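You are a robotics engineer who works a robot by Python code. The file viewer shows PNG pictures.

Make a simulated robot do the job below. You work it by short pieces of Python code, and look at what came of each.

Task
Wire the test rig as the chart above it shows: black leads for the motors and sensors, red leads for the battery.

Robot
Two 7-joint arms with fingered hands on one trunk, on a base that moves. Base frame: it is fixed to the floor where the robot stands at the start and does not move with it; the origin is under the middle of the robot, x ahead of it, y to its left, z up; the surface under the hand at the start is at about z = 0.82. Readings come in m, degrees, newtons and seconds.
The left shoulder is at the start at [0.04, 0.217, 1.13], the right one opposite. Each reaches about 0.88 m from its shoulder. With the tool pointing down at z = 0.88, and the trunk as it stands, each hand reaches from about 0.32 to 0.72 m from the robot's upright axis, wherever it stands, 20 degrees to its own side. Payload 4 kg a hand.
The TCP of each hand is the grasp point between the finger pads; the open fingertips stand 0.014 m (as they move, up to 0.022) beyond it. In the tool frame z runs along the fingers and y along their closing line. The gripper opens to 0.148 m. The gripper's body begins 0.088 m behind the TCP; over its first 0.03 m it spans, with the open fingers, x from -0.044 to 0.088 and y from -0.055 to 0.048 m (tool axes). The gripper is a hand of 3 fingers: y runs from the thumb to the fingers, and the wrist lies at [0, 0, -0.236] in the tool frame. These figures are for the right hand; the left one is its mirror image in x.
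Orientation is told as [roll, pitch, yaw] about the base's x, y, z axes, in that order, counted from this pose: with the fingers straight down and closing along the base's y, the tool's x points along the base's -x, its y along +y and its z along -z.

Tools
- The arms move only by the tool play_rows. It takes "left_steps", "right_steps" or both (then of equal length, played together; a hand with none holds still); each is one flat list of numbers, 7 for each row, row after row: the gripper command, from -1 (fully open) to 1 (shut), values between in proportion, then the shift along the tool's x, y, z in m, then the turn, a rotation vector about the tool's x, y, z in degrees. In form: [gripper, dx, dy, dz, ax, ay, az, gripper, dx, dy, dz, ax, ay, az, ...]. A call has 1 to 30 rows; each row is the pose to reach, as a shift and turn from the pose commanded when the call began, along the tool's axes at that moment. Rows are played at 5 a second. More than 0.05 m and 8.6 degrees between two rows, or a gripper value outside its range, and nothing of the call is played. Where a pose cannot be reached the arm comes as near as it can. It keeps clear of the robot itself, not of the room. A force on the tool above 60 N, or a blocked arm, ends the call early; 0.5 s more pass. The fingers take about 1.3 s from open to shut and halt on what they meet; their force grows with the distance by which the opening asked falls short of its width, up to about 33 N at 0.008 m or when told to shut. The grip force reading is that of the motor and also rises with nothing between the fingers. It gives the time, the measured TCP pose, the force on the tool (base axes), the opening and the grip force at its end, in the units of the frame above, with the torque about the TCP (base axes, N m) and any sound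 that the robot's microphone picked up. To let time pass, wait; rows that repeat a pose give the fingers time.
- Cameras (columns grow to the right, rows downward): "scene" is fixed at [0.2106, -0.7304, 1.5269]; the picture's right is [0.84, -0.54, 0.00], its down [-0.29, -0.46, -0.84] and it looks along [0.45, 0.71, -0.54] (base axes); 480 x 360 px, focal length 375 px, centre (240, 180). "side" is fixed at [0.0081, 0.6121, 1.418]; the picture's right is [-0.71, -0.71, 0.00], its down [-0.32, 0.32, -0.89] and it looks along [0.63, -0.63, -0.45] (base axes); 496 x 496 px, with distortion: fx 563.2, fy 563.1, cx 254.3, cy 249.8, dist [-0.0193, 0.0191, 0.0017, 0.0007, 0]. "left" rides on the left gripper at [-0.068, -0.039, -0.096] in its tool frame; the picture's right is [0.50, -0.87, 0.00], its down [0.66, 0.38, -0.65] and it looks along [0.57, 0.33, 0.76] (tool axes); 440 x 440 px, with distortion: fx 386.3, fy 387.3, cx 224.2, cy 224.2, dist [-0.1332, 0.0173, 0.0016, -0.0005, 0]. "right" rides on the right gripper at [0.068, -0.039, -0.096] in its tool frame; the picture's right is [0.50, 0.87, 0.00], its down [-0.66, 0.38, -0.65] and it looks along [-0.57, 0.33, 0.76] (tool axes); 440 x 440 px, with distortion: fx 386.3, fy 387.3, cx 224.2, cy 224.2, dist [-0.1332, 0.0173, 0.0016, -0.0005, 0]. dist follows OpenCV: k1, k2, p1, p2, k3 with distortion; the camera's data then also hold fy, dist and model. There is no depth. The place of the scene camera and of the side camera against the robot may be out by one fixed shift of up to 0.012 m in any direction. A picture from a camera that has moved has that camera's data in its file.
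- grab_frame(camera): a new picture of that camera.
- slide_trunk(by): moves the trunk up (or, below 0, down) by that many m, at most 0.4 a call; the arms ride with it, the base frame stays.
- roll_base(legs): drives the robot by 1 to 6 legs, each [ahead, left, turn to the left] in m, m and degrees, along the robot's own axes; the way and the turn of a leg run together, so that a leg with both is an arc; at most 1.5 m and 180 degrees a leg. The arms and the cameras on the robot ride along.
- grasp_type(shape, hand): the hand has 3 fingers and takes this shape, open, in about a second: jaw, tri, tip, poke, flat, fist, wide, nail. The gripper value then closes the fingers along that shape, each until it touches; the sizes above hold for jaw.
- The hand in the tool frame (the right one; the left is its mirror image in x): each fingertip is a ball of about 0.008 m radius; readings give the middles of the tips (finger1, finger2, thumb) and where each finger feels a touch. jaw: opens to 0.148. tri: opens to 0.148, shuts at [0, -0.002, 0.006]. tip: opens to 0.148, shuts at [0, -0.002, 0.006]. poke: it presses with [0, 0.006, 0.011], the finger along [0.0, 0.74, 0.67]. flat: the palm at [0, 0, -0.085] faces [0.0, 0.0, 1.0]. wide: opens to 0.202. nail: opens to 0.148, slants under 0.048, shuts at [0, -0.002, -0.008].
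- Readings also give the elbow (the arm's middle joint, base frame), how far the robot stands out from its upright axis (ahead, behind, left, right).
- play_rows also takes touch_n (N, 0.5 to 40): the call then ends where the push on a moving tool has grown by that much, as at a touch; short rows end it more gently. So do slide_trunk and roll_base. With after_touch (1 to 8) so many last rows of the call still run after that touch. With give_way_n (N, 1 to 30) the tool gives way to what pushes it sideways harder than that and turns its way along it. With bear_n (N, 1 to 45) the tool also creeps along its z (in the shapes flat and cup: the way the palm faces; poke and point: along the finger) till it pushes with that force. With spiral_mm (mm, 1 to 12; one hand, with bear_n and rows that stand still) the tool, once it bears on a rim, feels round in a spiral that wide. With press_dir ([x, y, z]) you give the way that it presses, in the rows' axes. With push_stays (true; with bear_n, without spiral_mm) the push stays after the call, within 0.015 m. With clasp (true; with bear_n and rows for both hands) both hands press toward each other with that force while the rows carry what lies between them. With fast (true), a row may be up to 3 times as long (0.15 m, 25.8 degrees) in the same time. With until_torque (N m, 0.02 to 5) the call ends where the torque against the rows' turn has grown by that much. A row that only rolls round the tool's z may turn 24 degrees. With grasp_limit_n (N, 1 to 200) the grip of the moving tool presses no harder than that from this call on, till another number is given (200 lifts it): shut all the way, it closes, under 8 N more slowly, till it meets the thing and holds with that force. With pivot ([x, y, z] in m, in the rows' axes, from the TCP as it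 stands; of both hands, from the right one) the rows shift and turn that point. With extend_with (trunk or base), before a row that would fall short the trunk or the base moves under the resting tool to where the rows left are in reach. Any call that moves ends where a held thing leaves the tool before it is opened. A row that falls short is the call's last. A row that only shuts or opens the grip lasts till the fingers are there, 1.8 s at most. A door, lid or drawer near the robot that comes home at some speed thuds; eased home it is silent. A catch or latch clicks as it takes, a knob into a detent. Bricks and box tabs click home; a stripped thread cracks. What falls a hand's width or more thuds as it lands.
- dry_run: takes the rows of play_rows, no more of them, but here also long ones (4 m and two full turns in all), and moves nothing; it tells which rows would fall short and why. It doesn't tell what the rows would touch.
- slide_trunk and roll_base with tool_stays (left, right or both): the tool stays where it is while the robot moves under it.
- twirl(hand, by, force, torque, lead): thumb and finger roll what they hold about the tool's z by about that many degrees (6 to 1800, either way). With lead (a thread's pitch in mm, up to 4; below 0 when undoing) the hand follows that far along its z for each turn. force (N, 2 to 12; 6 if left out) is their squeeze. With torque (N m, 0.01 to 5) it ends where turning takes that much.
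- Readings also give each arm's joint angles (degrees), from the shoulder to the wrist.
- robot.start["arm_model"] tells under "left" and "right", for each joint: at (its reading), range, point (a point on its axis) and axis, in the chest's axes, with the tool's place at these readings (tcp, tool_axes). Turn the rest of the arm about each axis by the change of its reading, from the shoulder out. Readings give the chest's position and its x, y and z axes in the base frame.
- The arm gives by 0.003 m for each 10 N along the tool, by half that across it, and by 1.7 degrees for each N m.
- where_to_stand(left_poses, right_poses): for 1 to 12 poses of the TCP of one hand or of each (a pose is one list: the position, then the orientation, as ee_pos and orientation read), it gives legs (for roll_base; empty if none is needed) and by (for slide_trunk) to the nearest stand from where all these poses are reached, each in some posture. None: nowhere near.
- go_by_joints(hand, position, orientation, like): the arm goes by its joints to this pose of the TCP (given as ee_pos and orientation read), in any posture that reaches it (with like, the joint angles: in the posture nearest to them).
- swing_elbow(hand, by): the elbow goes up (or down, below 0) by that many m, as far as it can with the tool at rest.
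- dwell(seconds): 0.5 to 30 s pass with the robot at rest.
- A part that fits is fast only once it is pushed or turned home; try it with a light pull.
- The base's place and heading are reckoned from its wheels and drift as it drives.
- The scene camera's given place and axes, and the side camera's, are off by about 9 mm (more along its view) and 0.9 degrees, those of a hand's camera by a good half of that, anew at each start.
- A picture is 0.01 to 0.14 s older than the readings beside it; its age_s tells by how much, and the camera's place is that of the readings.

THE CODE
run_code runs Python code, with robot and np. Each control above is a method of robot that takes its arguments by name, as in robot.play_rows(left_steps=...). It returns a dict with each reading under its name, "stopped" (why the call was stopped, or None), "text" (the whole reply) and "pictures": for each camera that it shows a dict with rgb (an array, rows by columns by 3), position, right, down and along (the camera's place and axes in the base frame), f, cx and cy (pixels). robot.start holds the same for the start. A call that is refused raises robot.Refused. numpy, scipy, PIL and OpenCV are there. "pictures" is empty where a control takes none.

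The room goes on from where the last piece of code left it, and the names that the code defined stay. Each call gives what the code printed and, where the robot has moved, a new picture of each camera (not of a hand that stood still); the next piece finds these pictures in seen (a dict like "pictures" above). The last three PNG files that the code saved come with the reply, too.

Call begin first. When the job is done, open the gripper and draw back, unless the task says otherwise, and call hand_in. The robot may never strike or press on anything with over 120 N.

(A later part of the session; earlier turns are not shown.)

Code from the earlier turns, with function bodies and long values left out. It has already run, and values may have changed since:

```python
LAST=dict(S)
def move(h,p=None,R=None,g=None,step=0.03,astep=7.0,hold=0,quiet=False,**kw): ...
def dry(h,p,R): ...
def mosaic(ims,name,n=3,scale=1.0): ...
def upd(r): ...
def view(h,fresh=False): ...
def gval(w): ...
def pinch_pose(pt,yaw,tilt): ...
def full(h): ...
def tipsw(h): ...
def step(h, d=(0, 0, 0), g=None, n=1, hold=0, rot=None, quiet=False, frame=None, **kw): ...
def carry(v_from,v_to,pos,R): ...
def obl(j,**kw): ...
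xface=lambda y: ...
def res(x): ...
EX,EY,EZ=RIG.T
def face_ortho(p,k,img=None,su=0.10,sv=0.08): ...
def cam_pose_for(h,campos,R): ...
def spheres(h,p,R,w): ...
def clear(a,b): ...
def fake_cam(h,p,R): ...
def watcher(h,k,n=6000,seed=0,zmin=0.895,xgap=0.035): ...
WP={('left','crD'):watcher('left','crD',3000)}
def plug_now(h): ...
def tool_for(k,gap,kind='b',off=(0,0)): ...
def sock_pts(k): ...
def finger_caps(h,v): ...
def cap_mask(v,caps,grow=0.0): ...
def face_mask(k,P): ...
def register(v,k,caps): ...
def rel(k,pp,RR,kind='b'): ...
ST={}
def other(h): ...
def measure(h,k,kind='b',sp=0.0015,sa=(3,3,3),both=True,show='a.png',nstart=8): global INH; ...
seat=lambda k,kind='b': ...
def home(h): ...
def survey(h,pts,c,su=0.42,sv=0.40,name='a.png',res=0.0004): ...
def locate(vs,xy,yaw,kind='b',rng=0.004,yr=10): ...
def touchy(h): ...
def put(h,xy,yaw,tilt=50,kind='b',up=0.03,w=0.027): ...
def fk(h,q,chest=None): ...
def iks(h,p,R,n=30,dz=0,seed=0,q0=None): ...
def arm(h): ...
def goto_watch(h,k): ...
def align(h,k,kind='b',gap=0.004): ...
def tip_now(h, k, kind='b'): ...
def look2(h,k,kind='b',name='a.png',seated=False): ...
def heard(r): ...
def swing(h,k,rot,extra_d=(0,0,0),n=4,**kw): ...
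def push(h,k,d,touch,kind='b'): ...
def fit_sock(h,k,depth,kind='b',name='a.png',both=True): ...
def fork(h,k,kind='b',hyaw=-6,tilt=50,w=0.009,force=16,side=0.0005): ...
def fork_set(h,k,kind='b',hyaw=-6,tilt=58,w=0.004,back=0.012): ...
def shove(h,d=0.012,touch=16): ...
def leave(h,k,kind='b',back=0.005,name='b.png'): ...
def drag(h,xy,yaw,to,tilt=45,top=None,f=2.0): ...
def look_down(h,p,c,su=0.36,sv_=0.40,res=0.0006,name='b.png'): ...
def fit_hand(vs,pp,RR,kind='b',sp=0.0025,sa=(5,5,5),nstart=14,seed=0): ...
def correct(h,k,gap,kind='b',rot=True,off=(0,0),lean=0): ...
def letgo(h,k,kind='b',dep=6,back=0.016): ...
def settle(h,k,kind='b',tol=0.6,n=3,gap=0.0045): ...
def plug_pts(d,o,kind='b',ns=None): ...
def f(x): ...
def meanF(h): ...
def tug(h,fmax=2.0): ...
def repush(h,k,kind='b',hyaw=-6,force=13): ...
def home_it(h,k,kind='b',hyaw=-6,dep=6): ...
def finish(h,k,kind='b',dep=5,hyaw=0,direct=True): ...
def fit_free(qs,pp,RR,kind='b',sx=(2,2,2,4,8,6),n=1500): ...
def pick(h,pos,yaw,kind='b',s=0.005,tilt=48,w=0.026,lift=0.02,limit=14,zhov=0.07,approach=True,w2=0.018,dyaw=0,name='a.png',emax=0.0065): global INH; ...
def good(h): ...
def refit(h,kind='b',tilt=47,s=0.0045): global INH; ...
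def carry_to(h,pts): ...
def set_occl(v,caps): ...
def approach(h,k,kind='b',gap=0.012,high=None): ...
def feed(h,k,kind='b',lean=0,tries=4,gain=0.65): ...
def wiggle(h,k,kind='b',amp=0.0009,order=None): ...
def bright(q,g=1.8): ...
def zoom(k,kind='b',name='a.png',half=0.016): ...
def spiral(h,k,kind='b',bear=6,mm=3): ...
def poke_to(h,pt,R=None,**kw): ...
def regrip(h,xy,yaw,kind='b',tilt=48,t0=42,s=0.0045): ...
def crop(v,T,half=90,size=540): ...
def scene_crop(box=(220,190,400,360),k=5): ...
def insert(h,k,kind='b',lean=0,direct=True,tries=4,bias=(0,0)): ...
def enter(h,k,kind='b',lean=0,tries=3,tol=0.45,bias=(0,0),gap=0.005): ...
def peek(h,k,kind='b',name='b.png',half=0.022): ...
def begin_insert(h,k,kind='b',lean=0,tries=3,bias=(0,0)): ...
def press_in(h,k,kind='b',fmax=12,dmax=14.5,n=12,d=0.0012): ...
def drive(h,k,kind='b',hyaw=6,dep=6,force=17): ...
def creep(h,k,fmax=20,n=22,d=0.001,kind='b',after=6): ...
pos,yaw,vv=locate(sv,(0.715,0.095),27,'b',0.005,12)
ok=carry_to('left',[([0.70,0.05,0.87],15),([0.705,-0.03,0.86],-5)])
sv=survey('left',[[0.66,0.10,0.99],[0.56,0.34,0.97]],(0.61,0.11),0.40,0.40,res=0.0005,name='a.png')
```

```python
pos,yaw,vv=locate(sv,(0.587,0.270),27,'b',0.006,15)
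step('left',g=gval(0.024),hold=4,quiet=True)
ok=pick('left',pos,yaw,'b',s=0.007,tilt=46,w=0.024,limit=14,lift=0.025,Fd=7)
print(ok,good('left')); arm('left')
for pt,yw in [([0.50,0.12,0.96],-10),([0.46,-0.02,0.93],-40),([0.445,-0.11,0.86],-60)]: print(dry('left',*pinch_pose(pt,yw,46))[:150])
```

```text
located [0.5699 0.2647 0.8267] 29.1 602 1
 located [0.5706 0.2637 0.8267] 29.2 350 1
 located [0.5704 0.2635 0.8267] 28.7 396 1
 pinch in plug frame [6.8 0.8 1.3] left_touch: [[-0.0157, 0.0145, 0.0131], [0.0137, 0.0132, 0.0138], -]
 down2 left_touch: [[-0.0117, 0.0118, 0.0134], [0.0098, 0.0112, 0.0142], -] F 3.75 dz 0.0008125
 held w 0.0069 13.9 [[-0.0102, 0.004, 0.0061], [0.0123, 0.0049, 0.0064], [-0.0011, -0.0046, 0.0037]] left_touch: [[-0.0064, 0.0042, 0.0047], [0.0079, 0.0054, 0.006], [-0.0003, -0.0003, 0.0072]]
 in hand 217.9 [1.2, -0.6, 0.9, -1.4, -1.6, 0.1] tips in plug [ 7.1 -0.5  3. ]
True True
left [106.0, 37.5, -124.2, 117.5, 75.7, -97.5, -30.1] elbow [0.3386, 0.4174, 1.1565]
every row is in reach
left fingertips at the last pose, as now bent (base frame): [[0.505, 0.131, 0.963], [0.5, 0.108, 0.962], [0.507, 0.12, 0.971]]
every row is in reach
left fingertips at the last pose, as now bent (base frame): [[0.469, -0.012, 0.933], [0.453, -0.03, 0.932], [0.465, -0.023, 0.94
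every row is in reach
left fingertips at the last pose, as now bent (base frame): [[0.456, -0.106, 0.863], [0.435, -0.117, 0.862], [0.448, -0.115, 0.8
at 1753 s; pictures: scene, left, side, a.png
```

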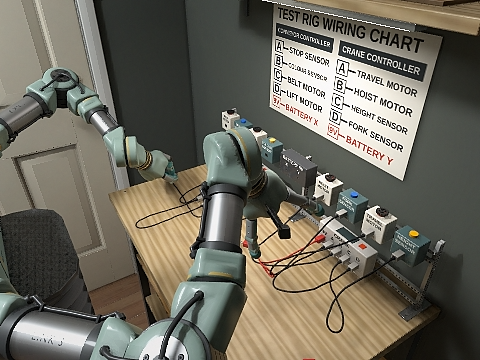

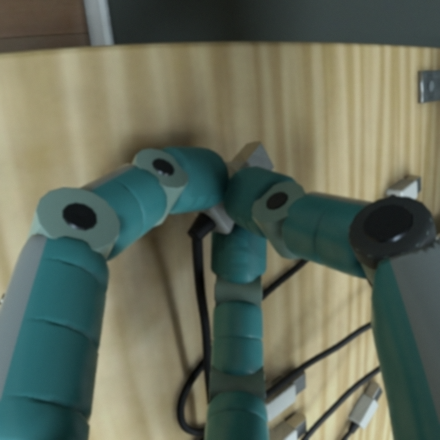

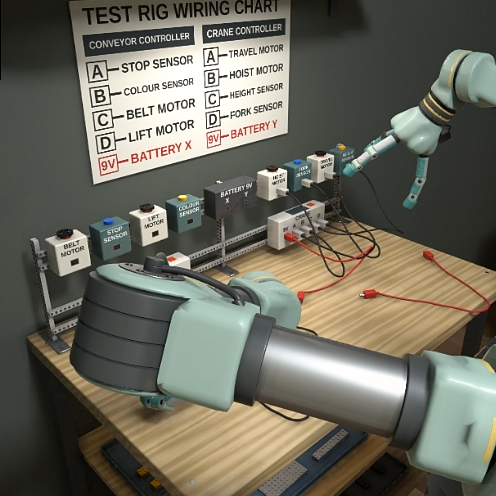

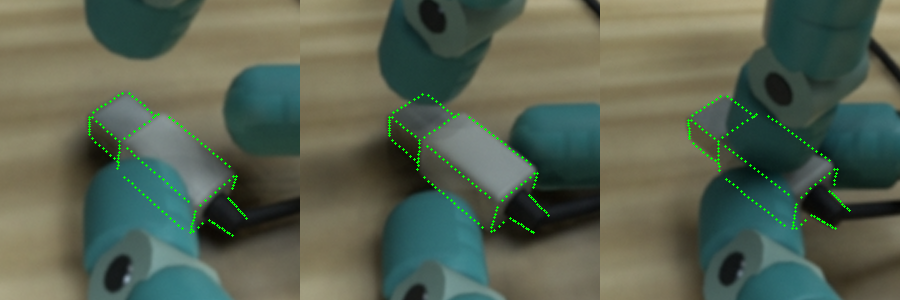

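```python
move('right',[0.56,-0.36,1.08],quiet=True)
for pt,yw in [([0.52,0.25,0.90],15),([0.48,0.14,0.92],-10),([0.46,0.0,0.91],-40),([0.45,-0.10,0.87],-60)]:
    ok=carry_to('left',[(pt,yw)]); arm('left')
    if not ok or LAST['left_elbow'][2]<0.93: break
else:
    put('left',(0.45,-0.11),-60,tilt=46,up=0.04,w=0.025)
    sv=survey('left',[[0.48,0.03,0.99],[0.64,0.12,0.99],[0.56,0.24,0.97]],(0.59,0.07),0.46,0.42,res=0.0005,name='a.png'); arm('left')
```

```text
at [0.52, 0.25, 0.9] F [-0.05 -0.04 -0.13] w 0.0054
left [112.8, 45.6, -123.4, 135.7, 72.0, -98.9, -35.7] elbow [0.2969, 0.4599, 1.1765]
 at [0.48, 0.14, 0.92] F [-0.05 -0.11  0.04] w 0.0053
left [113.2, 40.4, -117.2, 144.1, 67.9, -90.5, -47.7] elbow [0.3197, 0.4319, 1.1909]
 at [0.46, 0.0, 0.91] F [ 0.08  0.07 -0.67] w 0.0053
left [106.5, 30.1, -111.3, 137.0, 57.3, -68.5, -73.2] elbow [0.3605, 0.3756, 1.1702]
 at [0.45, -0.1, 0.87] F [-0.05  0.37 -0.18] w 0.0054
left [100.0, 19.4, -112.0, 124.4, 50.3, -49.3, -93.4] elbow [0.3866, 0.3138, 1.1391]
 put [0.8362 1.3852 1.9335] left_touch: [[-0.0058, 0.0036, 0.0049], [0.0084, 0.0046, 0.0057], [0.0003, 0.001, 0.0052]]
left [125.5, 39.2, -123.7, 98.9, 126.3, -80.2, -104.8] elbow [0.2922, 0.4274, 1.2482]
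at 1791 s; pictures: scene, right, left, side, a.png
```

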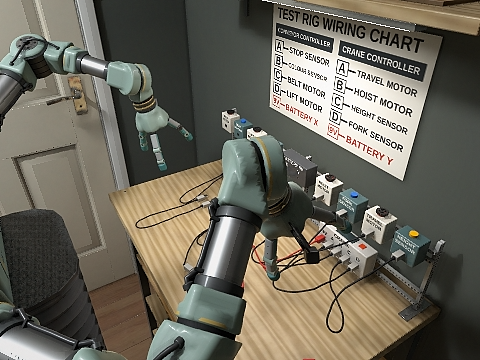

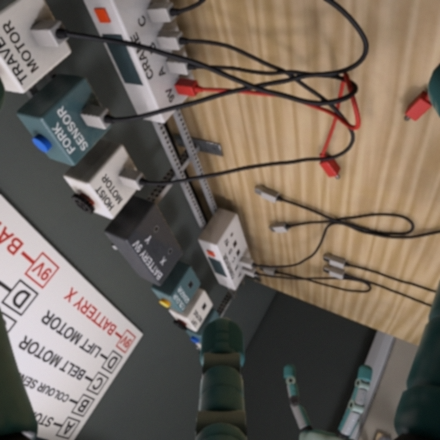

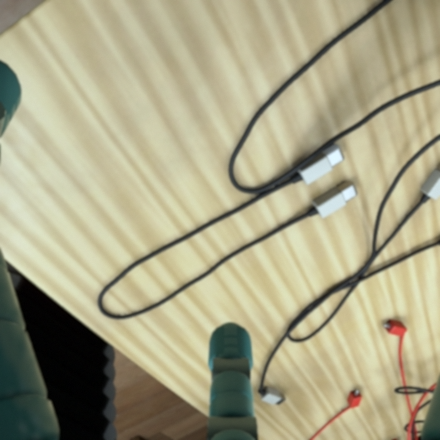

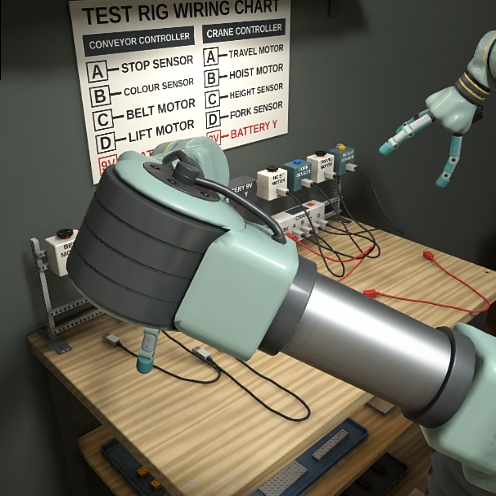

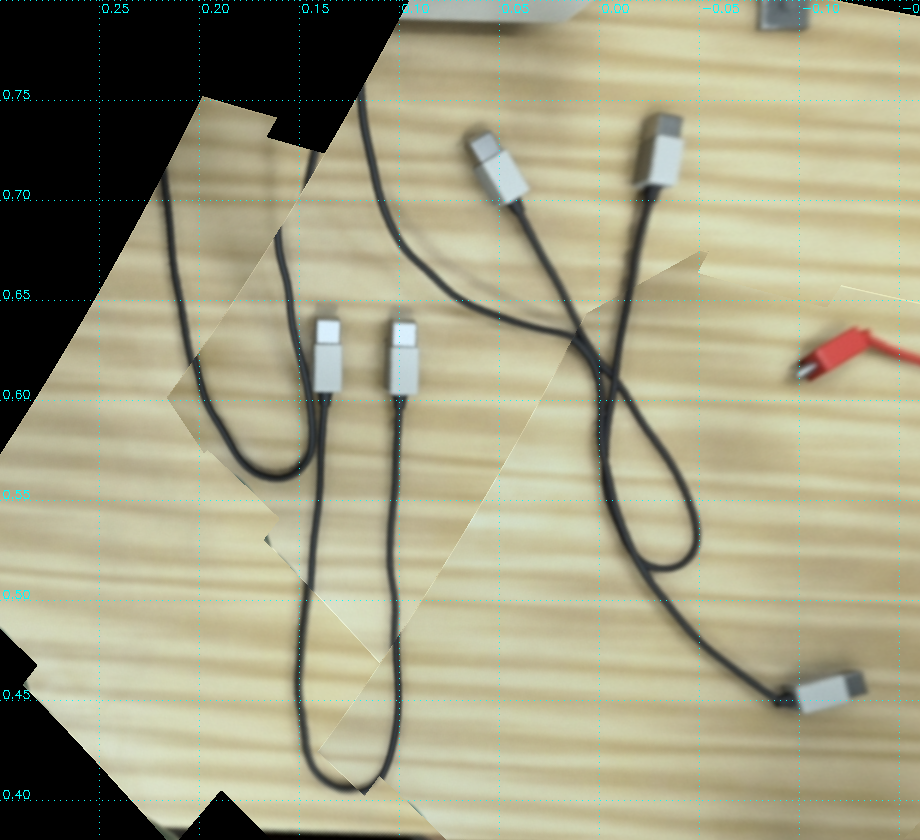

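```python
pos,yaw,vv=locate(sv,(0.620,0.136),0,'b',0.005,10)
step('left',g=gval(0.024),hold=4,quiet=True)
ok=pick('left',pos,yaw,'b',s=0.008,tilt=46,w=0.024,limit=15,lift=0.02,Fd=7)
print(ok,good('left')); arm('left')
```

```text
located [0.6047 0.1374 0.8267] -1.9 1258 2
 located [0.6053 0.136  0.8267] -0.8 338 1
 located [0.6047 0.1366 0.8267] -1.0 428 1
 pinch in plug frame [ 8.1 -0.8  1. ] left_touch: [[-0.0138, 0.0116, 0.0143], [0.0151, 0.014, 0.0135], -]
 down2 left_touch: [[-0.012, 0.0137, 0.0166], -, -] F 3.86 dz 0.000785
 held w 0.0072 10.5 [[-0.0121, 0.0054, 0.0044], [0.013, 0.0063, 0.005], [0.0005, -0.0043, 0.0028]] left_touch: [[-0.0059, 0.0046, 0.0055], [0.008, 0.0051, 0.0054], [-0.0003, 0.0009, 0.0069]]
 in hand 279.4 [2.0, 0.5, -0.4, -0.4, 1.2, 1.3] tips in plug [ 5.1 -0.4  3.2]
True True
left [105.2, 29.5, -123.8, 112.7, 60.0, -72.5, -55.7] elbow [0.3617, 0.3743, 1.1577]
at 1815 s; pictures: scene, left, side, a.png
```

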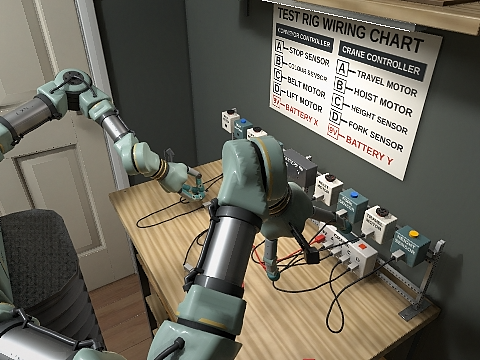

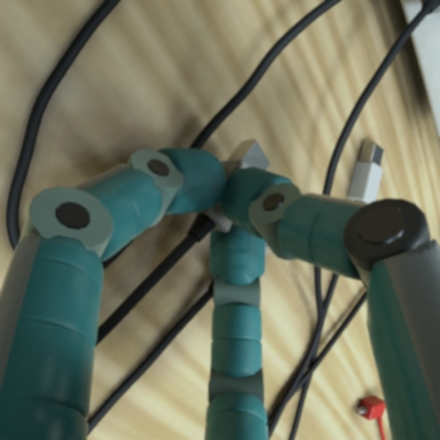

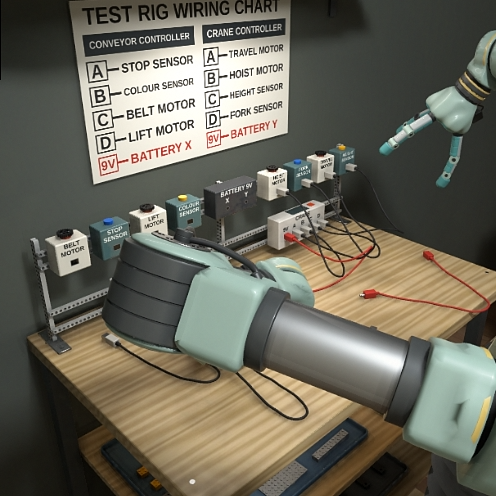

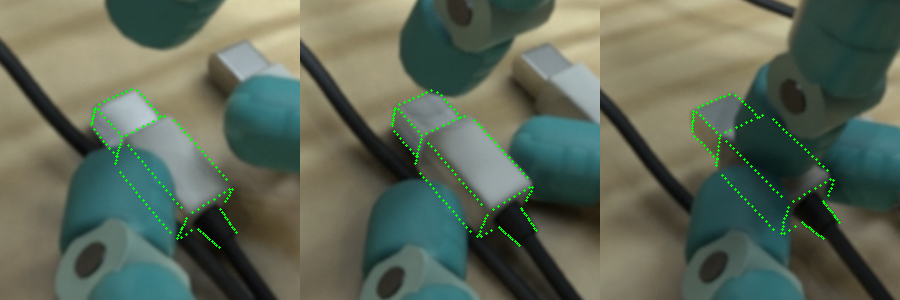

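```python
ok=carry_to('left',[([0.585,0.17,0.87],12),([0.55,0.265,0.86],30)])
put('left',(0.55,0.268),30,tilt=46,up=0.04,w=0.025)
sv=survey('left',[[0.55,0.32,0.97],[0.60,0.19,0.96]],(0.57,0.15),0.36,0.36,res=0.0005,name='a.png'); arm('left')
```

```text
at [0.585, 0.17, 0.87] F [-0.53  0.13 -0.21] w 0.0068
 at [0.55, 0.265, 0.86] F [ 0.06 -0.05  0.07] w 0.0078
 put [2.4417 0.1088 3.1819] left_touch: [[-0.0055, 0.0049, 0.0051], [0.0081, 0.0052, 0.0047], [0.0001, 0.0017, 0.0075]]
left [112.7, 33.0, -108.9, 88.3, 123.6, -89.6, -100.1] elbow [0.3407, 0.3901, 1.2095]
at 1835 s; pictures: scene, left, side, a.png
```

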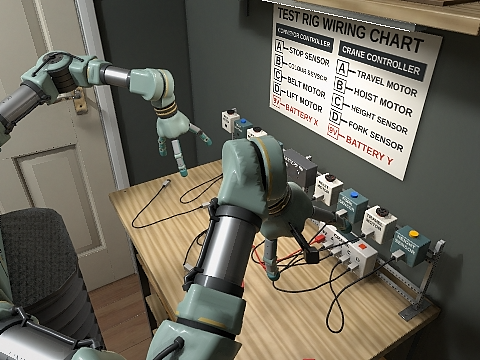

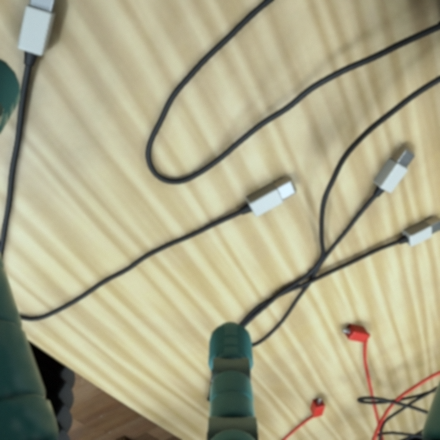

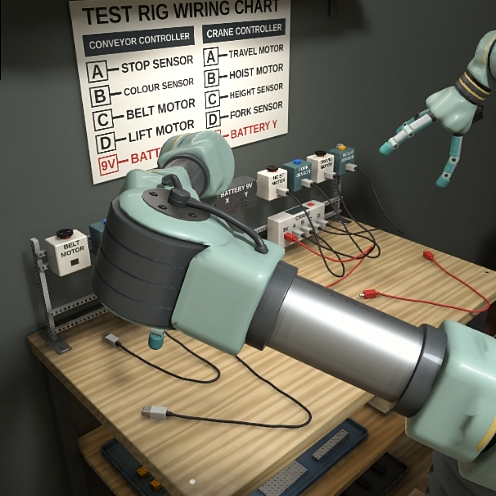

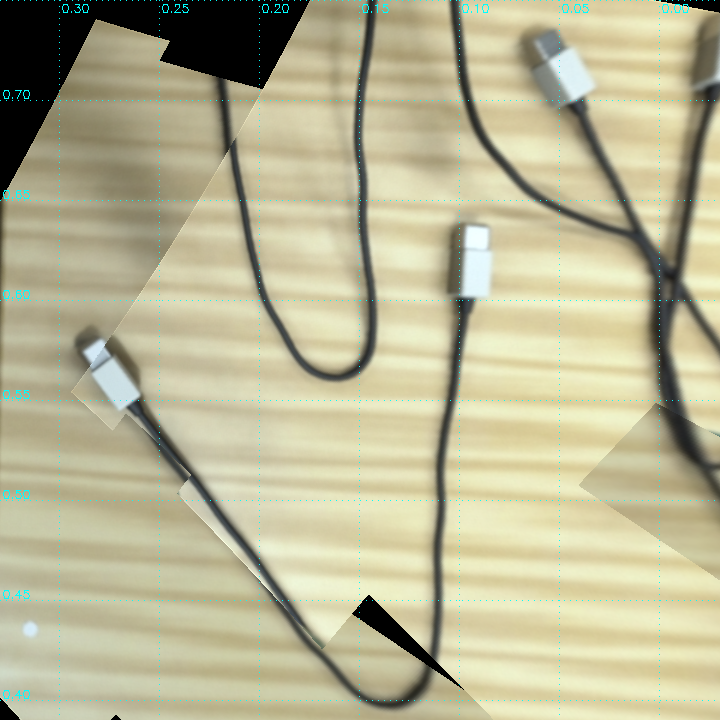

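```python
pos,yaw,vv=locate(sv,(0.618,0.094),-2,'b',0.005,10)
step('left',g=gval(0.024),hold=4,quiet=True)
ok=pick('left',pos,yaw,'b',s=0.004,tilt=48,w=0.024,limit=15,lift=0.03,Fd=7,name=None or 'c.png')
print(ok,good('left'))
if ok and good('left'):
    carry_to('left',[([0.63,0.095,0.885],0),([0.70,0.099,0.895],2)]); refit('left','b',tilt=48,s=0.004)
    WP[('right','cvC')]=watcher('right','cvC',3000,zmin=0.90); t=dry('right',*WP[('right','cvC')]); print(t)
```

```text
located [0.6016 0.0973 0.8267] -5.3 1216 2
 located [0.6026 0.0969 0.8267] -4.1 366 1
 located [0.6012 0.0982 0.8267] -4.1 433 1
 pinch in plug frame [ 3.7 -1.5  1.2] left_touch: [[-0.0179, 0.0152, 0.012], [0.0197, 0.0156, 0.0107], -]
 down2 left_touch: [[-0.014, 0.0137, 0.0108], [0.0137, 0.0141, 0.0118], -] F 3.43 dz 0.0008925
 held w 0.0074 14.4 [[-0.0123, 0.0047, 0.0046], [0.012, 0.0059, 0.0046], [0.0005, -0.0038, 0.0032]] left_touch: [[-0.0073, 0.0054, 0.0051], [0.0073, 0.0051, 0.0051], [-0.0004, 0.0001, 0.007]]
 in hand 301.5 [0.2, -0.1, 1.2, -1.2, -2.7, -0.1] tips in plug [3.3 0.2 3.6]
True True
 at [0.63, 0.095, 0.885] F [ 0.25 -0.37 -0.39] w 0.0069
 at [0.7, 0.099, 0.895] F [ 0.07 -0.24 -0.17] w 0.0065
 in hand 298.5 [0.3, 0.0, 0.3, -0.3, -1.3, 0.1] tips in plug [ 3.  -0.1  3. ]
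cvC cost 1.46 [ -0.105    0.1218   0.0955  75.      52.8248 108.7629] cam-T [-0.1221 -0.2446  0.0922] uv [120.0802  50.1694]
every row is in reach
right fingertips at the last pose, as now bent (base frame): [[0.596, -0.03, 0.919], [0.661, 0.037, 1.026], [0.735, -0.049, 0.941]]
at 1862 s; pictures: scene, left, side, c.png
```

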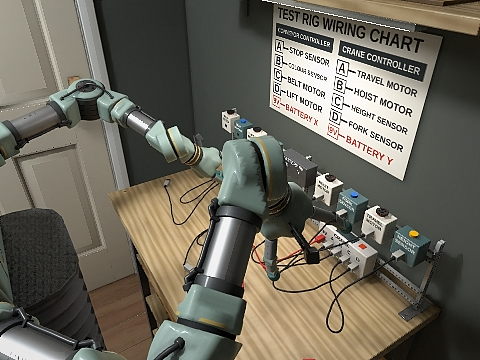

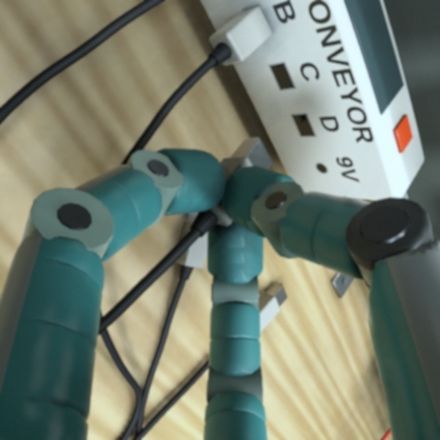

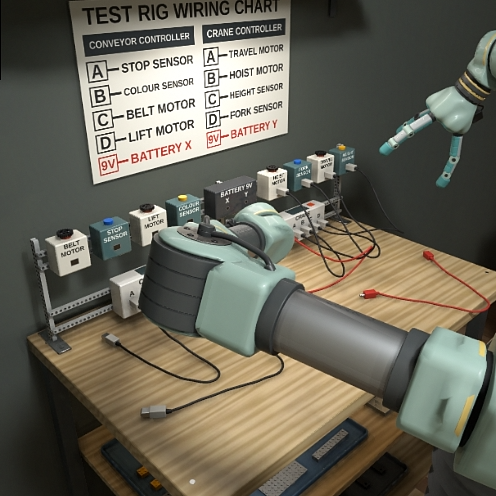

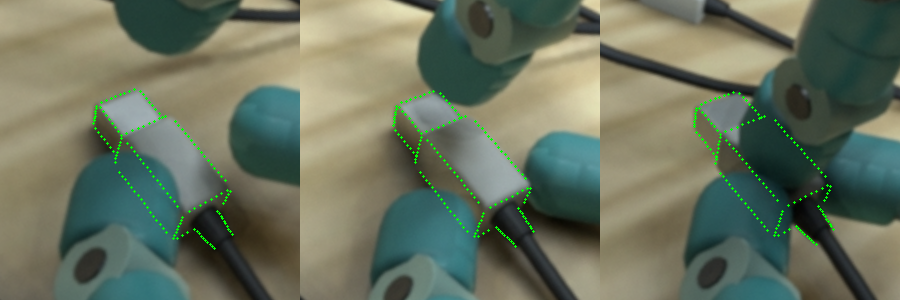

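```python
print(good('left'),LAST['left_fingertips'])
move('right',[0.60,-0.17,1.06],quiet=True)
dep=begin_insert('left','cvC','b',lean=2,tries=1); print(dep,touchy('left'))
```

```text
True [[-0.0119, 0.0062, 0.0055], [0.012, 0.0059, 0.0046], [0.0004, -0.0042, 0.0039]]
 ncc [0.91, 0.83] sh [[0.0, 0.2, -0.1], [-0.1, 0.1, 0.2]] fit [(474.1, [0.6, -0.5, -1.3, 0.3, 0.3, 0.6]), (474.1, [0.6, -0.5, -1.3, 0.2, 0.2, 0.6])]
 tip [-13.14  -0.52  -2.2 ] ang [0.5 0.5 0.3] tips in plug [3.2 0.9 5.1]
 ncc [0.85, 0.8] sh [[-0.8, -0.4, -0.4], [-0.1, 0.1, 0.1]] fit [(454.1, [0.3, 0.3, 0.5, -0.3, 0.3, 0.2]), (454.1, [0.3, 0.3, 0.5, -0.3, 0.3, 0.2])]
 tip [-4.57  0.51  0.03] ang [-0.7  0.3  0.4] tips in plug [2.9 0.7 5. ]
 ncc [0.86, 0.81] sh [[-0.7, 0.0, -0.6], [-0.1, 0.1, 0.2]] fit [(445.1, [0.1, -0.1, -0.3, 0.9, 0.9, -0.4]), (445.1, [0.1, -0.1, -0.3, 1.0, 0.9, -0.4])]
 tip [-5.02  0.03  0.43] ang [0.2 1.2 1.9] tips in plug [2.7 0.7 4.9]
 entry 0 [ 3.8 -0.1 -0.2] stopped 0.0072 [0.4, 0.0, 0.2] []
3.7809093718575704 left_touch: [[-0.007, 0.0043, 0.0053], [0.0062, 0.0052, 0.0055], [-0.0002, 0.0014, 0.0063]]
at 1877 s; pictures: scene, right, left, side, a.png, b.png
```

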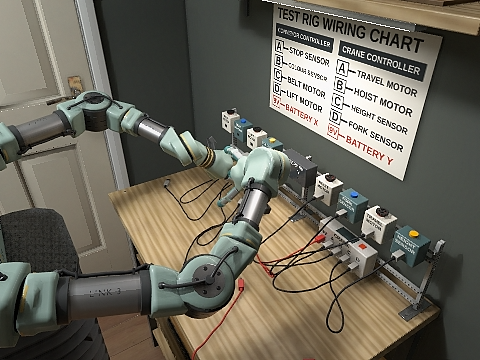

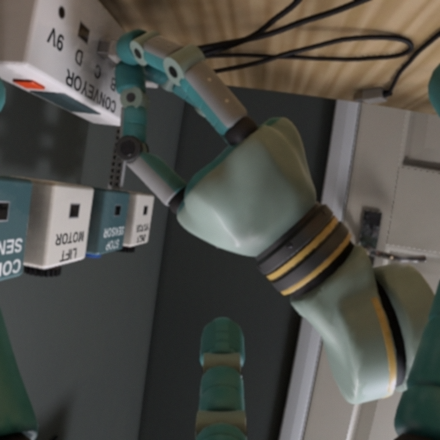

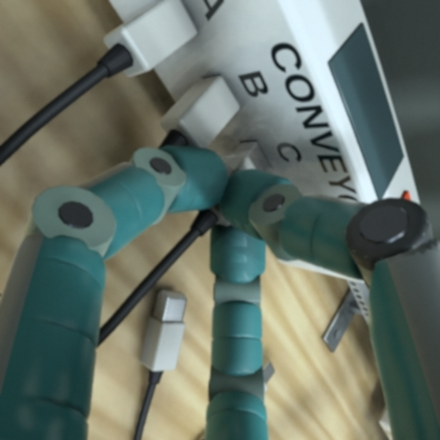

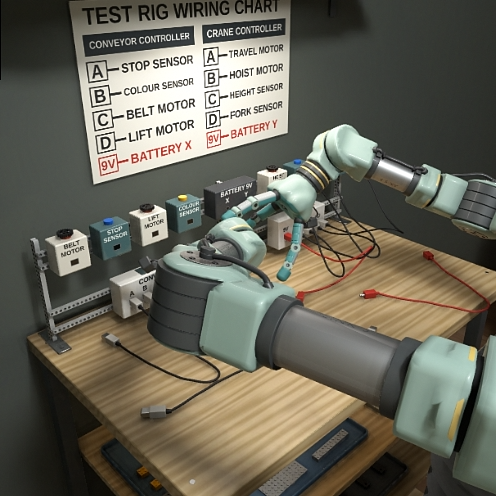

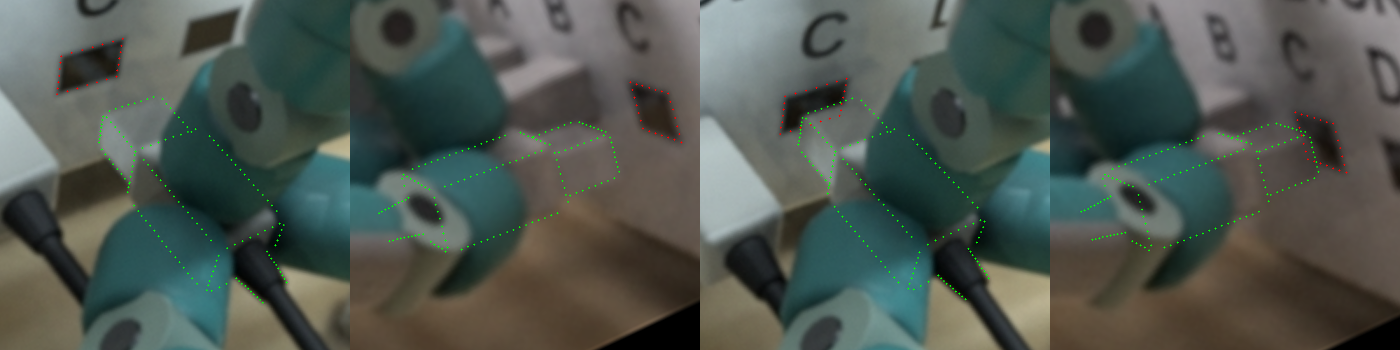

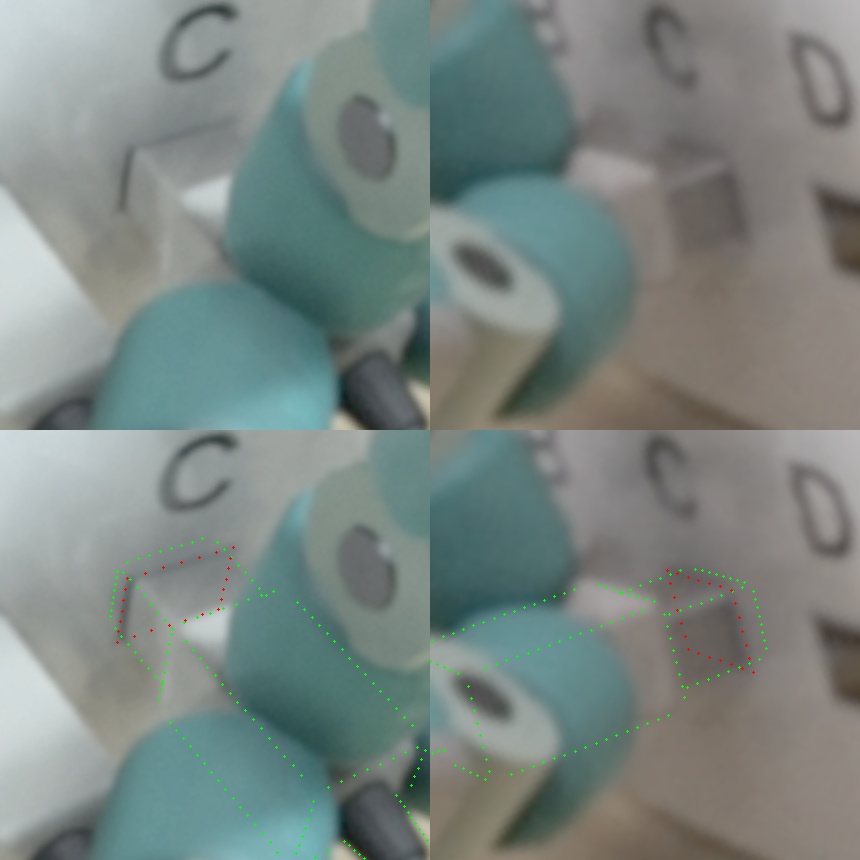

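```python
sn,dep=press_in('left','cvC',fmax=8.5,dmax=13.5,n=10); peek('left','cvC')
```

```text
F [-3.   1.1  0.8] tip [ 4.1 -0.4  0.1] 0.0072 left_touch: [[-0.0065, 0.0044, 0.0047], [0.0078, 0.0053, 0.0046], [0.0007, 0.0006, 0.0051]] []
  F [-2.8  0.5  0.8] tip [ 5.7 -1.2 -0.5] 0.0072 left_touch: [[-0.0071, 0.0047, 0.0047], [0.0066, 0.0051, 0.005], [-0.0004, 0.0008, 0.0061]] []
  F [-3.   1.   0.2] tip [ 5.8 -0.9  0.1] 0.0072 left_touch: [[-0.0066, 0.0053, 0.0051], [0.0071, 0.0051, 0.0053], [0.0, 0.0011, 0.0055]] []
  F [-5.5  1.8  0.3] tip [ 6.3 -1.3 -0. ] 0.0072 left_touch: [[-0.0065, 0.0058, 0.0058], [0.0073, 0.005, 0.0052], [0.0, 0.0009, 0.0056]] []
  F [-6.6  1.4  0.8] tip [ 6.7 -1.6  1. ] 0.0073 left_touch: [[-0.0076, 0.0055, 0.0046], [0.0072, 0.0045, 0.0049], [-0.0005, 0.0012, 0.0059]] []
  F [-8.1  1.5  0.7] tip [ 7.4 -1.5 -0. ] 0.0073 left_touch: [[-0.0069, 0.0057, 0.0048], [0.0072, 0.0048, 0.0039], [0.0002, 0.0026, 0.0063]] []
  F [-10.1   1.2   1.1] tip [ 8.5 -1.3  0.5] 0.0073 left_touch: [[-0.0082, 0.0054, 0.0051], [0.0076, 0.0052, 0.0046], [-0.0002, 0.0022, 0.0051]] []
at 1885 s; pictures: scene, left, side, b.png
```

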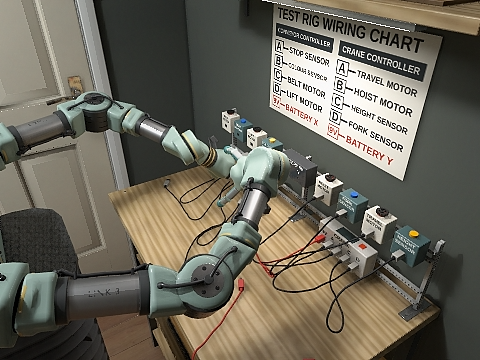

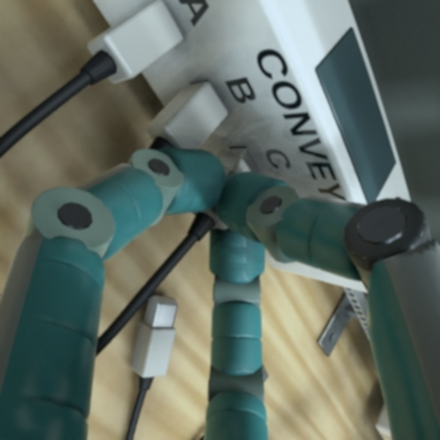

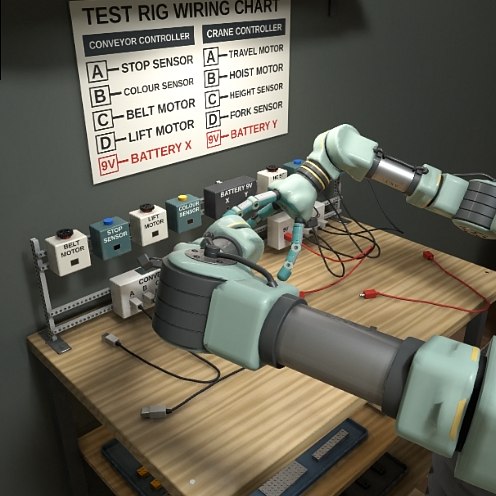

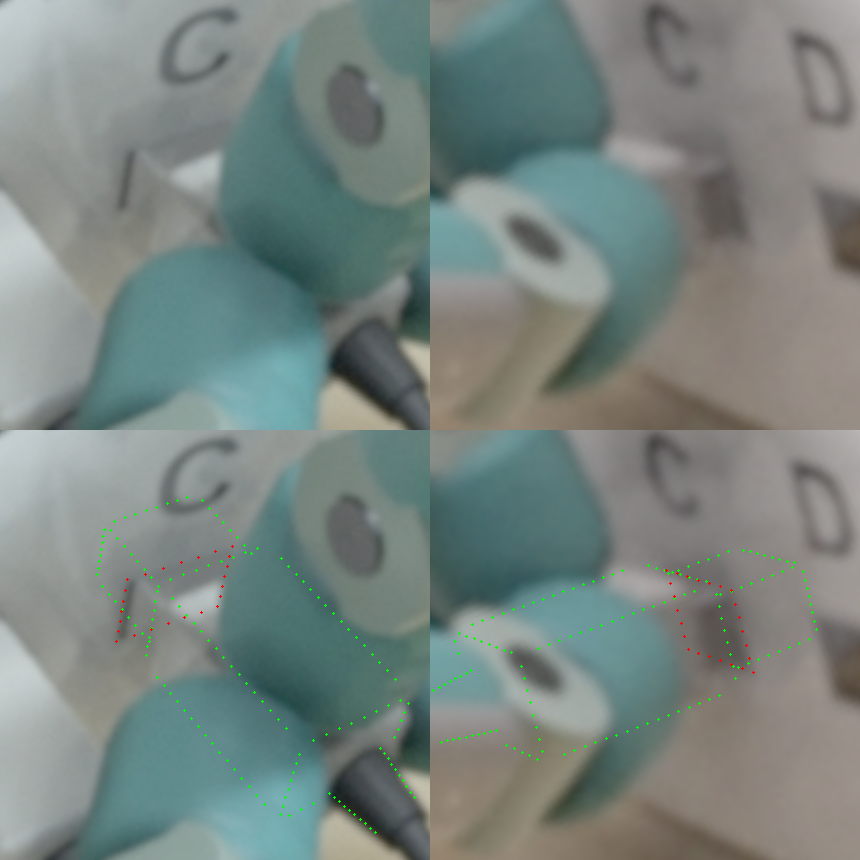

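```python
def drive(h,k,kind='b',hyaw=4,dep=6.5,ease=0.003):
    step(h,-EX*ease,n=3,hold=2,quiet=True)
    d=letgo(h,k,kind,dep=dep); ims=ST['im']; mosaic(ims,'a.png',2,0.7)
    if not 4.5<d<9.5: print('check depth'); return False
    fork_set(h,k,kind,hyaw=hyaw)
    sn=creep(h,k,fmax=20,n=24,after=13)
    if sn: leave(h,k,kind,back=0.009)
    else: look2(h,k,kind,seated=True,name='b.png')
    return sn
print(drive('left','cvC'))
```

```text
let go [0.7, 0.5, -0.1] None
 in socket: depth 5.9 pitch 1.7 yaw 0.6 roll 1.8 ncc [0.89, 0.83]
 fork set [0.1, -0.4, 0.3] 0.0 [[-0.0094, 0.0056, 0.0064], [0.009, 0.0044, 0.0059], [0.0002, -0.0095, 0.0064]] None
  F [-0.3  0.1  0.1] moved [0.4 0.4 0.2] None []
  F [-0.9  0.   0.1] moved [ 2.4 -1.1 -0.2] None []
  F [-0.7 -0.3  0.3] moved [ 2.  -0.1  0.3] left_touch: [[-0.0037, 0.0054, 0.0097], [0.0019, 0.0049, 0.0105], -] []
  F [-1.   0.1  0.2] moved [ 4.2 -2.1  1.2] left_touch: [[-0.003, 0.0053, 0.009], [0.0021, 0.0056, 0.0092], -] []
  F [-0.9  0.   0.7] moved [ 6.3 -0.3  0.5] left_touch: [[-0.0021, 0.0068, 0.0075], [0.0032, 0.0068, 0.0092], -] []
  F [-2.3  0.2  0.3] moved [ 5.9  1.  -1.4] left_touch: [[-0.0029, 0.0074, 0.008], [0.0048, 0.0054, 0.0119], -] []
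  F [-2.7 -0.2 -0. ] moved [ 6.9 -1.2  0.9] left_touch: [[-0.0025, 0.007, 0.008], [0.0068, 0.0061, 0.0136], -] []
  F [-4.5 -0.9  0.4] moved [ 7.2 -1.3  0.7] left_touch: [[-0.0037, 0.0076, 0.0077], [0.0058, 0.0063, 0.0134], -] []
  F [-5.9 -0.6  0.3] moved [ 5.9 -2.   1.3] left_touch: [[-0.0028, 0.007, 0.0087], [0.0062, 0.006, 0.0135], -] []
  F [-7.5 -1.3  0.4] moved [ 6.2 -2.3  1.5] left_touch: [[-0.005, 0.0063, 0.0102], [0.0077, 0.006, 0.0143], -] []
  F [-8.1 -0.8  0. ] moved [ 8.6 -3.4  0.1] left_touch: [[-0.0049, 0.0062, 0.0115], [0.0067, 0.0059, 0.0136], -] []
  F [-8.3 -1.2  0.1] moved [ 8.8 -3.7 -0.2] left_touch: [[-0.0062, 0.0059, 0.0119], [0.0061, 0.0048, 0.0138], -] []
  F [-11.2  -0.8   0.8] moved [ 9.  -3.9  0.2] left_touch: [[-0.0063, 0.0055, 0.0132], [0.0064, 0.0064, 0.0142], -] []
  F [-11.4  -1.6   0.3] moved [ 8.7 -3.  -0.6] left_touch: [[-0.0062, 0.0057, 0.0132], [0.0057, 0.0062, 0.0137], -] []
  >> heard: snap
  F [-11.1  -0.9   0.8] moved [11.3 -2.2 -0.2] left_touch: [[-0.0045, 0.0056, 0.0122], [0.0062, 0.0053, 0.0145], -] ['heard: snap']
  F [-7.7 -1.   0.1] moved [12.  -2.3  0.6] left_touch: [[-0.0043, 0.0063, 0.0112], [0.0059, 0.0063, 0.0142], -] []
  F [-8.7 -1.4  1. ] moved [12.2 -2.2  0.3] left_touch: [[-0.0049, 0.0059, 0.0112], [0.0057, 0.0059, 0.0136], -] []
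  F [-11.   -0.8   0.9] moved [12.4 -1.   1.4] left_touch: [[-0.0055, 0.0062, 0.0131], [0.0073, 0.0058, 0.0138], -] []
  F [-15.7   0.2   1.4] moved [12.6 -1.2  1.3] left_touch: [[-0.0059, 0.0057, 0.0119], [0.0072, 0.0058, 0.0143], -] []
 eased [-1.5, -0.3, 1.1]
 left [0.0, 0.2, -0.8] None
 in socket: depth 10.5 pitch -0.9 yaw -0.8 roll 1.8 ncc [0.87, 0.83]
True
at 1922 s; pictures: scene, left, side, a.png, b.png
```

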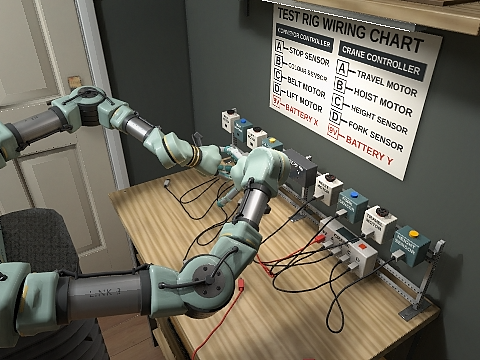

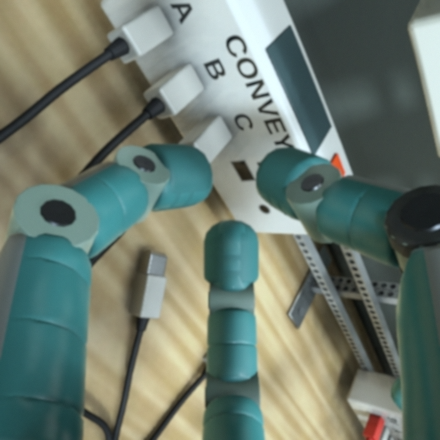

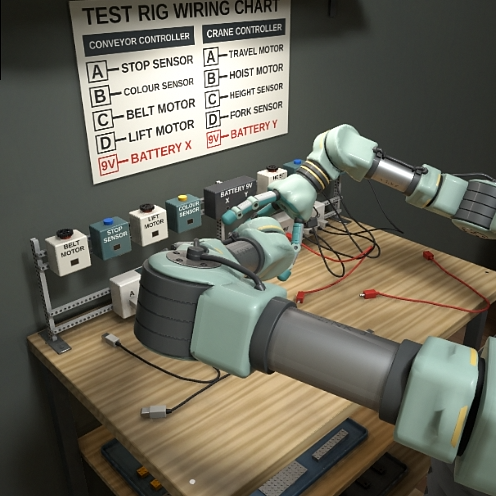

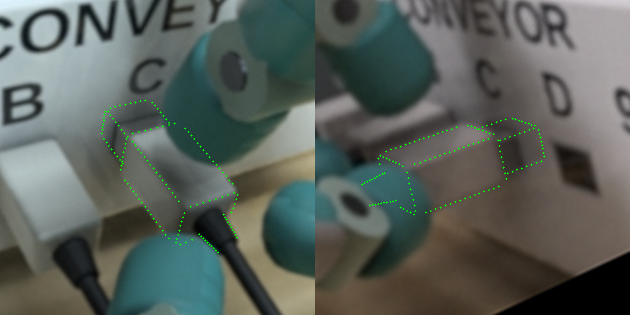

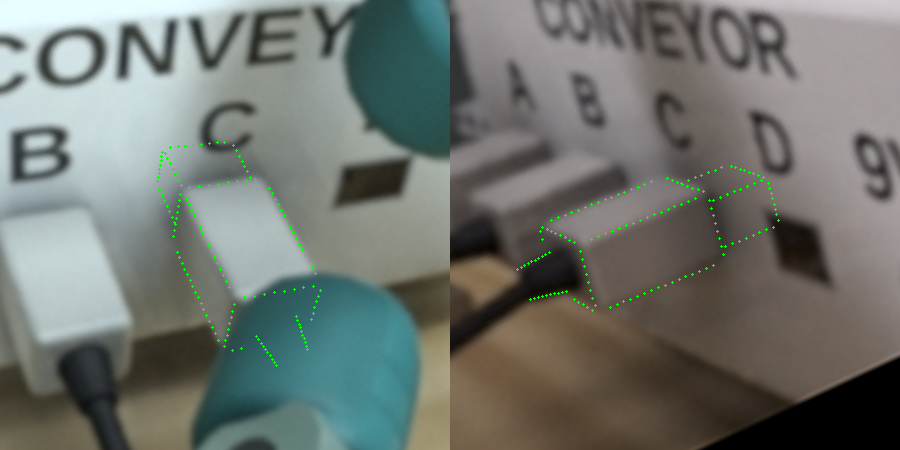

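```python
step('left',-EX*0.02+EZ*0.04,n=5,quiet=True)
move('right',[0.60,-0.17,1.06],quiet=True); home('right')
sv=survey('left',[[0.68,0.13,0.98],[0.58,0.22,1.0]],(0.61,0.08),0.40,0.36,res=0.0005,name='a.png'); arm('left')
```

```text
left [115.5, 38.4, -104.5, 91.8, 128.0, -98.1, -98.3] elbow [0.3175, 0.4191, 1.213]
at 1932 s; pictures: scene, right, left, side, a.png
```

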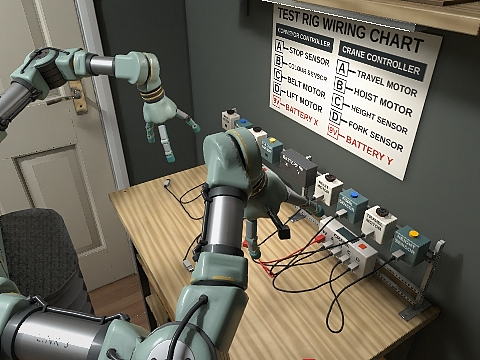

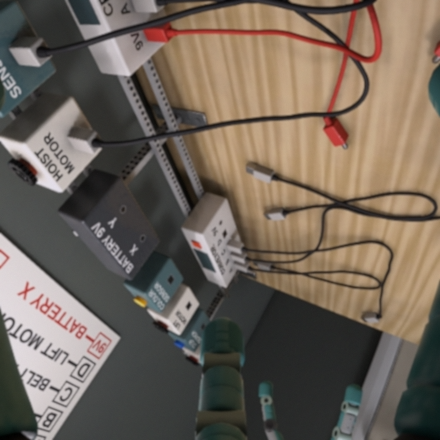

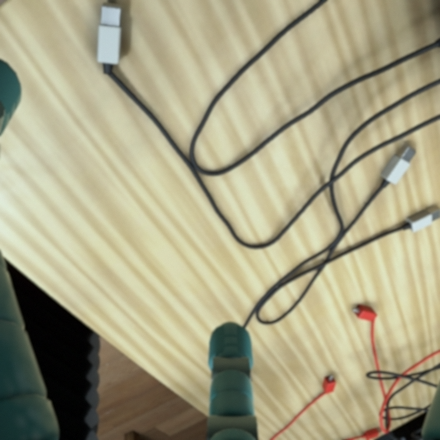

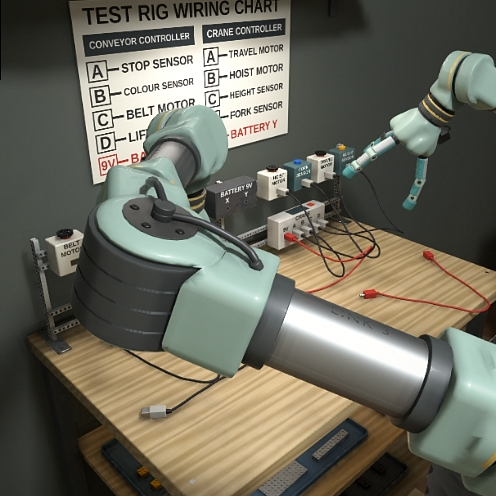

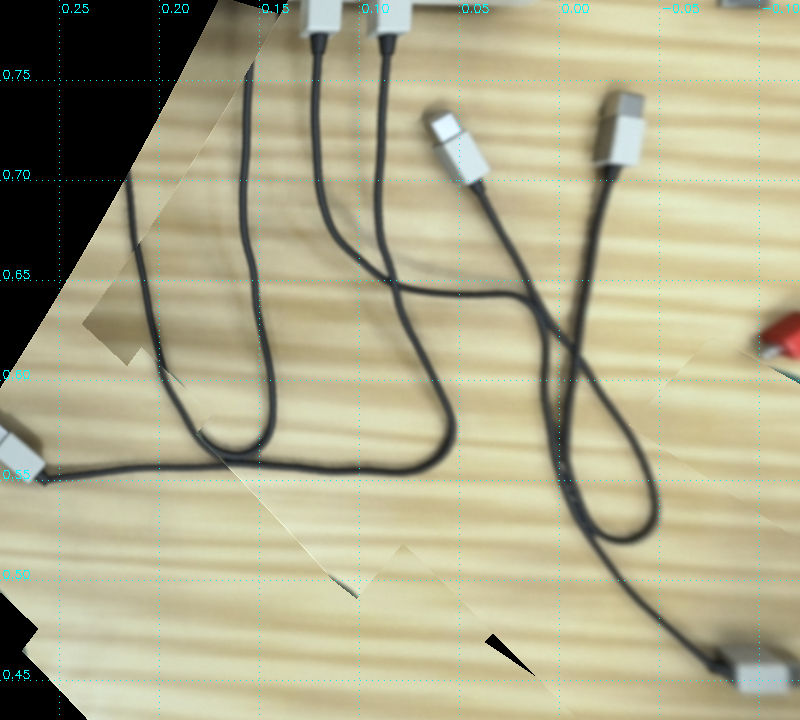

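```python
pos,yaw,vv=locate(sv,(0.717,0.052),27,'b',0.005,12)
step('left',g=gval(0.024),hold=4,quiet=True)
move('left',*pinch_pose([0.67,0.04,0.95],yaw-4,48),quiet=True)
ok=pick('left',pos,yaw,'b',s=0.004,tilt=48,w=0.024,limit=15,lift=0.03,Fd=7,name='c.png')
print(ok,good('left')); arm('left')
if ok and good('left'):
    carry_to('left',[([0.70,0.055,0.885],12),([0.70,0.071,0.895],2)]); refit('left','b',tilt=48,s=0.004)
    WP[('right','cvD')]=watcher('right','cvD',3000,zmin=0.91); t=dry('right',*WP[('right','cvD')]); print(t,good('left'),LAST['left_fingertips'])
```

```text
located [0.6999 0.044  0.8267] 31.3 1256 2
 located [0.7007 0.0441 0.8267] 30.6 348 1
 located [0.7004 0.0432 0.8267] 31.0 422 1
 pinch in plug frame [2.7 1.5 2.7] left_touch: [[-0.0208, 0.0165, 0.0109], [0.0179, 0.0156, 0.0129], -]
 down2 left_touch: [[-0.0153, 0.0138, 0.011], [0.0143, 0.0151, 0.0124], -] F 3.09 dz 0.0009775
 held w 0.0064 15.1 [[-0.0123, 0.0061, 0.0043], [0.0108, 0.0046, 0.0066], [-0.0004, -0.0043, 0.004]] left_touch: [[-0.0075, 0.0065, 0.0049], [0.0073, 0.005, 0.0061], [-0.0002, -0.0002, 0.0067]]
 in hand 298.6 [-0.2, 0.7, -0.5, -1.3, 0.1, 0.4] tips in plug [4.2 0.1 3.4]
True True
left [99.3, -3.6, -122.0, 64.7, 90.1, -89.5, -44.0] elbow [0.4042, 0.1681, 1.1319]
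 at [0.7, 0.055, 0.885] F [ 0.05  0.07 -0.33] w 0.0069
 at [0.7, 0.071, 0.895] F [ 0.17 -0.15 -0.37] w 0.0059
 in hand 298.8 [-0.4, 0.8, -1.4, -1.4, 1.3, 1.1] tips in plug [ 3.  -0.1  3.8]
cvD cost 1.45 [ -0.1054   0.1228   0.0963  75.      53.6629 108.4655] cam-T [-0.1221 -0.2455  0.0912] uv [120.5331  45.338 ]
every row is in reach
right fingertips at the last pose, as now bent (base frame): [[0.595, -0.056, 0.919], [0.659, 0.009, 1.028], [0.733, -0.076, 0.942]] False [[-0.0123, 0.0061, 0.0043], [0.0117, 0.0062, 0.0045], [-0.0009, -0.0045, 0.0047]]
at 1958 s; pictures: scene, left, side, c.png
```

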